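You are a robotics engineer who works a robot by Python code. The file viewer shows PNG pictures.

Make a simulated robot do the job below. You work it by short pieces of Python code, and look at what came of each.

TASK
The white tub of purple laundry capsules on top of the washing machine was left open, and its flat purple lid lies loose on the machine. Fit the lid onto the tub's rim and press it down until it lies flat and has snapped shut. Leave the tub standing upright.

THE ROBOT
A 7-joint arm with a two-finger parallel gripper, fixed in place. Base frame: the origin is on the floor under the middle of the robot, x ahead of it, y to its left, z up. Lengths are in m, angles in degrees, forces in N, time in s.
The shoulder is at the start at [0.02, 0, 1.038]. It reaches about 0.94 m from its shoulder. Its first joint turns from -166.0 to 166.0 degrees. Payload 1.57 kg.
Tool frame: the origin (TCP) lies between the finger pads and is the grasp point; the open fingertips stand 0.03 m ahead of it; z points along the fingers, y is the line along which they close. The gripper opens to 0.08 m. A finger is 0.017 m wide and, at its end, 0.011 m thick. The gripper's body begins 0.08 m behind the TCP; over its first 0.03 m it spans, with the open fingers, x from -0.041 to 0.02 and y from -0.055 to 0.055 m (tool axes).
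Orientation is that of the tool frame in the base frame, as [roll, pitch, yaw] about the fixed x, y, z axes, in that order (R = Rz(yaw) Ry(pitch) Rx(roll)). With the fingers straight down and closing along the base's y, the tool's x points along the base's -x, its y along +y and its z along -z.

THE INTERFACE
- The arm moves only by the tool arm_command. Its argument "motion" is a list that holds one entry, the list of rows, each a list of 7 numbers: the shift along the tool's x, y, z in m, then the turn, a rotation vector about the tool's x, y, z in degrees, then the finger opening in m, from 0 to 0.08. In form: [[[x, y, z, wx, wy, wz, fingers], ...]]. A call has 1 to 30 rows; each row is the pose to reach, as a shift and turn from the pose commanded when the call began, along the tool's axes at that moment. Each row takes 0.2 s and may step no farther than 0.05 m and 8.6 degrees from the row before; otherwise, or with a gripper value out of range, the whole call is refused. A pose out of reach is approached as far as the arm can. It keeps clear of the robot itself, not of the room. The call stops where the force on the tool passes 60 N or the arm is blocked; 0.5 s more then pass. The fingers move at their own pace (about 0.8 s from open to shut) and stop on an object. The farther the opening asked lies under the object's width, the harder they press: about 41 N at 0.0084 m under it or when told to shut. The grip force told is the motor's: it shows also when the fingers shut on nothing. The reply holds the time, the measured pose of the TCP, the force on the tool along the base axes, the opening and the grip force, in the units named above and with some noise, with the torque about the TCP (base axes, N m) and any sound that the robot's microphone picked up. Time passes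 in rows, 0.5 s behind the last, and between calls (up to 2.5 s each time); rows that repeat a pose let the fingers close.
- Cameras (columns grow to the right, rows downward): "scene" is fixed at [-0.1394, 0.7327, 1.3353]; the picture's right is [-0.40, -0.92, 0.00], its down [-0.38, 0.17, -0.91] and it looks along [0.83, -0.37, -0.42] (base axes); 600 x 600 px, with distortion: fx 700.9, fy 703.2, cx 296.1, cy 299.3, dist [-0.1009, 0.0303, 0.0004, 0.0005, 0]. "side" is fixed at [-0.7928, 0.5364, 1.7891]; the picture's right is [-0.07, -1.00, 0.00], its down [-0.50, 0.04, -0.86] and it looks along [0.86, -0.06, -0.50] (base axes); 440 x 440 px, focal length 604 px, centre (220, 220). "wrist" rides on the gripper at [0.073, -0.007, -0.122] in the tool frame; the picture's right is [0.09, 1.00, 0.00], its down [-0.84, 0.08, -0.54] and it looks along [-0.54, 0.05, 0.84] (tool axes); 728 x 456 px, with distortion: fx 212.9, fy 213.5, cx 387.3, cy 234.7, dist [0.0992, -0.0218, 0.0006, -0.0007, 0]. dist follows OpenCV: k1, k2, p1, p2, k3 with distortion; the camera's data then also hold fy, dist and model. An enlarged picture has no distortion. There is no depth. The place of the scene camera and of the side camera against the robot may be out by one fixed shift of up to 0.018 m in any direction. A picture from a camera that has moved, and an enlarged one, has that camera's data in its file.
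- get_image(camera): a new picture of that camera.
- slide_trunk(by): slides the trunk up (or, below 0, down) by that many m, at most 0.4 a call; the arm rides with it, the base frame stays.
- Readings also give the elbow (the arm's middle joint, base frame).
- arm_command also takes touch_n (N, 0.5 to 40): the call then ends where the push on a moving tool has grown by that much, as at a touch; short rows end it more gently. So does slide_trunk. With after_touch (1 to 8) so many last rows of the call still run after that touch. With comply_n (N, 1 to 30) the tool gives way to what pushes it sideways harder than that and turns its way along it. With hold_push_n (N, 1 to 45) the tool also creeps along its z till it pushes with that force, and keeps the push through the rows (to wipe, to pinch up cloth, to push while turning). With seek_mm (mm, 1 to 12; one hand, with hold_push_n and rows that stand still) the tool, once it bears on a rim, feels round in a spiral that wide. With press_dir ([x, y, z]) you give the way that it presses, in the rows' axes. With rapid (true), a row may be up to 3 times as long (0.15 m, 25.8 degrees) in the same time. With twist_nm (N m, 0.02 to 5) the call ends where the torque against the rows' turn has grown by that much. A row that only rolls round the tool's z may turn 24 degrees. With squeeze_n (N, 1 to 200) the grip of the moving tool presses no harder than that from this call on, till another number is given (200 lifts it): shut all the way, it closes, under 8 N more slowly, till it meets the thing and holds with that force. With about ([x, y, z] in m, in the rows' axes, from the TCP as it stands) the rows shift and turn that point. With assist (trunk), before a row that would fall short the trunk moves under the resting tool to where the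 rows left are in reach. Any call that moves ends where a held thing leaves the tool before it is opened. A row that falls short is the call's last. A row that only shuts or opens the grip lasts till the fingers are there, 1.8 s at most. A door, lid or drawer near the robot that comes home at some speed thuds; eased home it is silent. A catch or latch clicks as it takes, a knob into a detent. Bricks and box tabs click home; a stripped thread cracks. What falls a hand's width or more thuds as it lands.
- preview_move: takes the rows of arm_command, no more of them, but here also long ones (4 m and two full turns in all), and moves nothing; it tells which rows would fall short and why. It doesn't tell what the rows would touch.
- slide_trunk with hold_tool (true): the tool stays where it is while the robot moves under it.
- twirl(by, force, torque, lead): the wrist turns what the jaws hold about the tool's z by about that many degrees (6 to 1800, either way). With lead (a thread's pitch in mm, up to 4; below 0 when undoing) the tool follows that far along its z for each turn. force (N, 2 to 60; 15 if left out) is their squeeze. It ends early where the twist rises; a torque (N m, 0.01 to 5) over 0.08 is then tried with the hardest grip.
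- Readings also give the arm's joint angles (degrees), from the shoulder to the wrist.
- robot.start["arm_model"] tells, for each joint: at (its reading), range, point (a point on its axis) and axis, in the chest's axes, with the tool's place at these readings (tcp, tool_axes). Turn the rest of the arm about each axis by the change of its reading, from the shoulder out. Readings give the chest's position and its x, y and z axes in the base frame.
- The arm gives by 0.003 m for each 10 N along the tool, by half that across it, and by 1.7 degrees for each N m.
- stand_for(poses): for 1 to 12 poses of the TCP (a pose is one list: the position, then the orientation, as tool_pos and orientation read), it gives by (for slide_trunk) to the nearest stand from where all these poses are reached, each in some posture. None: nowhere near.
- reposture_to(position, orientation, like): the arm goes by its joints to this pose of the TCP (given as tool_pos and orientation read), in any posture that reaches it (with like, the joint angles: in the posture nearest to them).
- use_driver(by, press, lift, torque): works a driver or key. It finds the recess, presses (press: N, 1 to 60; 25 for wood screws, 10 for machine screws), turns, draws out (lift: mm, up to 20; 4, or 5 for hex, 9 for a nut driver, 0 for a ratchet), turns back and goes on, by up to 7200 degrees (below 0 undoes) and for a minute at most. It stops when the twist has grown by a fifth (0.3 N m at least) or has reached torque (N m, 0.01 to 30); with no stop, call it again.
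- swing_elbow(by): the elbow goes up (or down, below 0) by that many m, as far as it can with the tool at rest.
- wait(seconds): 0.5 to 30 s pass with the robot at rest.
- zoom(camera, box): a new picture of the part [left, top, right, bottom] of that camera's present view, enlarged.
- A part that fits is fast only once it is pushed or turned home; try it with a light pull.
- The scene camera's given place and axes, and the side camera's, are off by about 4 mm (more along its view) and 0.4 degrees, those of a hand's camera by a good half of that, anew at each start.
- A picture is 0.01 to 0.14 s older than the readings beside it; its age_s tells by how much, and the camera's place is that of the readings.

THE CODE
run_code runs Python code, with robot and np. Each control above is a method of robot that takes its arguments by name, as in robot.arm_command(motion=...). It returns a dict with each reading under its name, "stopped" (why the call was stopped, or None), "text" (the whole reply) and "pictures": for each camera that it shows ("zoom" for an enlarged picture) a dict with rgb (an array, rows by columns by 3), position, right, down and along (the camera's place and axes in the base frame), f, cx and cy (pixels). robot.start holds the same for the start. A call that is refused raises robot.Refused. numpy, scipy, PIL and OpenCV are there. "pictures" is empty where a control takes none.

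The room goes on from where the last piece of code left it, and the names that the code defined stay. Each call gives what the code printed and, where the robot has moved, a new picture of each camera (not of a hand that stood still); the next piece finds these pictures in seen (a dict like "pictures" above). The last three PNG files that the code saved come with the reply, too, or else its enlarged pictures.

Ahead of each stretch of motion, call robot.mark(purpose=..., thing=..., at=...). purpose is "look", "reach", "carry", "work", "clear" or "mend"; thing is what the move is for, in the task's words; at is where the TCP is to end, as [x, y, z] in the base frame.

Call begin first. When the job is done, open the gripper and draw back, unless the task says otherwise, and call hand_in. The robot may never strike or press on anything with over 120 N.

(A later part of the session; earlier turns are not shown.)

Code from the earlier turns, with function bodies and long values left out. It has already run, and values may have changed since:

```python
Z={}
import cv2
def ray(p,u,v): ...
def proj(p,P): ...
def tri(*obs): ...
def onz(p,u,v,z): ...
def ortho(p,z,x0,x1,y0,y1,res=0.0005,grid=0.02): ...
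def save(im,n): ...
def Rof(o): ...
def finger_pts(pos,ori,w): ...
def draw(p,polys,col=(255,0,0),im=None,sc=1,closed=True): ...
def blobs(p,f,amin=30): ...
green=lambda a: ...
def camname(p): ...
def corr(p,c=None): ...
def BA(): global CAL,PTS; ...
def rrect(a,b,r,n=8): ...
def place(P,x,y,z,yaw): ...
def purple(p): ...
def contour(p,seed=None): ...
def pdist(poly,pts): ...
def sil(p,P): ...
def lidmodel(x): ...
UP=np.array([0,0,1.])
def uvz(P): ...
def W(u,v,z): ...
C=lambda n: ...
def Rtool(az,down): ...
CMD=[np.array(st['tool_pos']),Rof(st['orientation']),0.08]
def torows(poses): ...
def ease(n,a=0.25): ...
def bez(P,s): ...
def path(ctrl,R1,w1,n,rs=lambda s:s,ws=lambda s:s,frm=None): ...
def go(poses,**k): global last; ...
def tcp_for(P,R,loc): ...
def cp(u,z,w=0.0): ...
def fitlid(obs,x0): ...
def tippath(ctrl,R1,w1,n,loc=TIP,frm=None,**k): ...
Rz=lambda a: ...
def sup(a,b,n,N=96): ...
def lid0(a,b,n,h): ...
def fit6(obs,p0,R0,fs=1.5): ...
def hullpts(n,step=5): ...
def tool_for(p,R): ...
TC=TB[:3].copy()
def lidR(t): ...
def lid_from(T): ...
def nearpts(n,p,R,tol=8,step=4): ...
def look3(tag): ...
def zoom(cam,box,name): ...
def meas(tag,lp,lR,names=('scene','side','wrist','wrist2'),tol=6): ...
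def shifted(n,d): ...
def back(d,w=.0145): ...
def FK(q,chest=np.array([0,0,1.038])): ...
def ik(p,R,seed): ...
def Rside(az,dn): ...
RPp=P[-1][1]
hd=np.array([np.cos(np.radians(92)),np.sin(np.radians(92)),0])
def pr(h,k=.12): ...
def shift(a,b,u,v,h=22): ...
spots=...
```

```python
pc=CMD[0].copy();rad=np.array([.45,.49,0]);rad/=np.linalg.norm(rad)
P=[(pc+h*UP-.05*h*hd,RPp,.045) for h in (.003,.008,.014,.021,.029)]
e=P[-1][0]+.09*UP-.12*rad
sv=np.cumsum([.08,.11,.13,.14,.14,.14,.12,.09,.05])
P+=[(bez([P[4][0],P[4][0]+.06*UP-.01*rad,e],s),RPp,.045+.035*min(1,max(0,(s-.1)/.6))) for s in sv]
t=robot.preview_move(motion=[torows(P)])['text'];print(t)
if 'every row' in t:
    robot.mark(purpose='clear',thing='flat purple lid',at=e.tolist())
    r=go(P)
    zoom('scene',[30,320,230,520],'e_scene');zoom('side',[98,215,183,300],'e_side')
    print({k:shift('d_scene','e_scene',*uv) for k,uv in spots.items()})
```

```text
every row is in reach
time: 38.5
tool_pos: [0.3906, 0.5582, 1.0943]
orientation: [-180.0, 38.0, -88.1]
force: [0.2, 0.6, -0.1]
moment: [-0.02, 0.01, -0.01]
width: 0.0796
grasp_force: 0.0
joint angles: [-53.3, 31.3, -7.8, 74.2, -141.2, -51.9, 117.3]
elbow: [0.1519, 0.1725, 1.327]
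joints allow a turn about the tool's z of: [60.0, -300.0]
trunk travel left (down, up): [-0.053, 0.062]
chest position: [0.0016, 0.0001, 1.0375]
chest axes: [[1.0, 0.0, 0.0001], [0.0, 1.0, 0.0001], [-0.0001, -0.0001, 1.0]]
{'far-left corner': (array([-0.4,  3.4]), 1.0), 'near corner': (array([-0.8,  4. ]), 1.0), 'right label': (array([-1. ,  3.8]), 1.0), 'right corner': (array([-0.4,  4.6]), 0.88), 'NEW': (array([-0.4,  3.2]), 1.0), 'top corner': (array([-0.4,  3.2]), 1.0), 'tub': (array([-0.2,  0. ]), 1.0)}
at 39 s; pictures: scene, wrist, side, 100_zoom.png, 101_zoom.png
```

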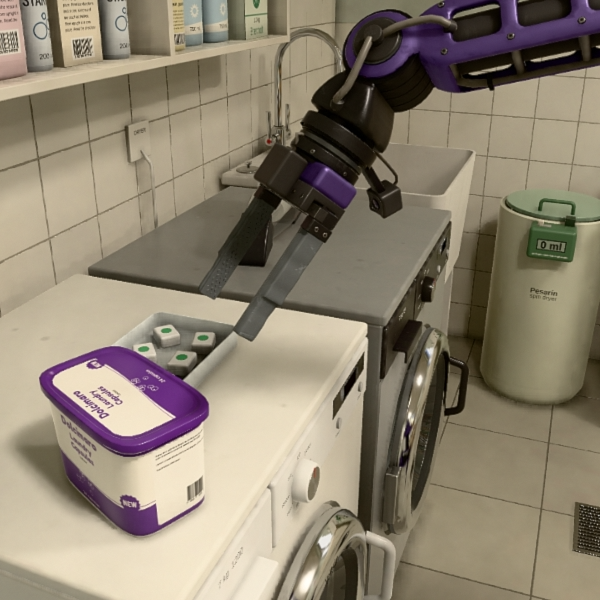

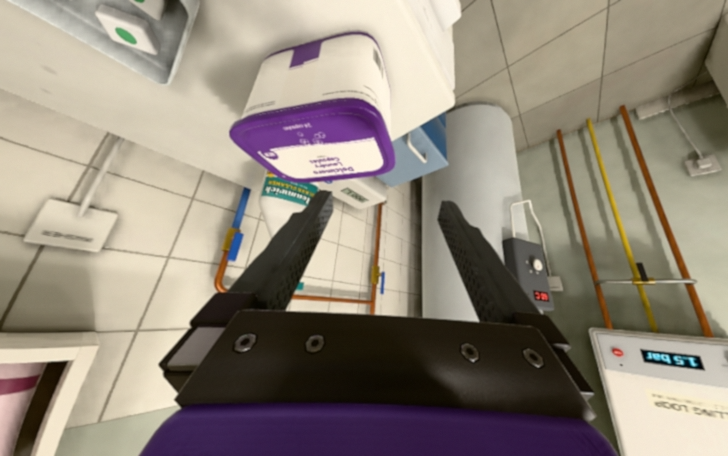

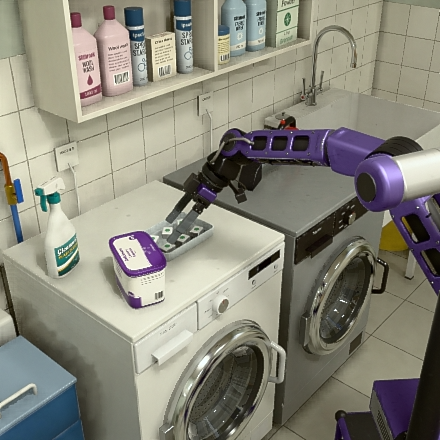

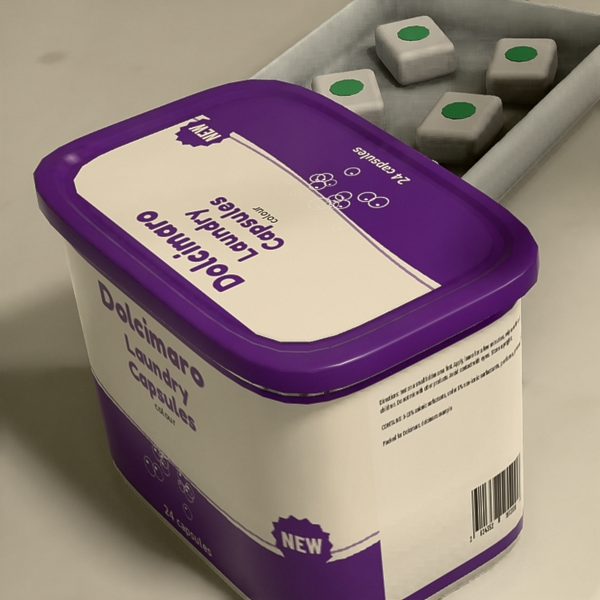

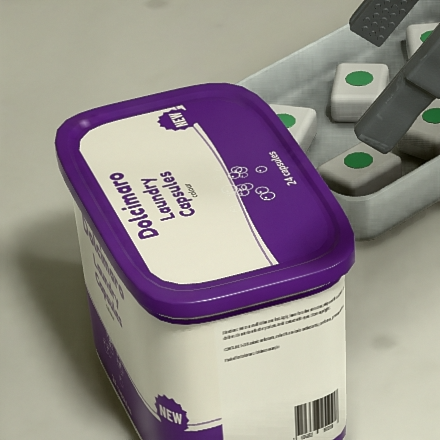

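Request:
hand_in()

```text
Handed in.
```

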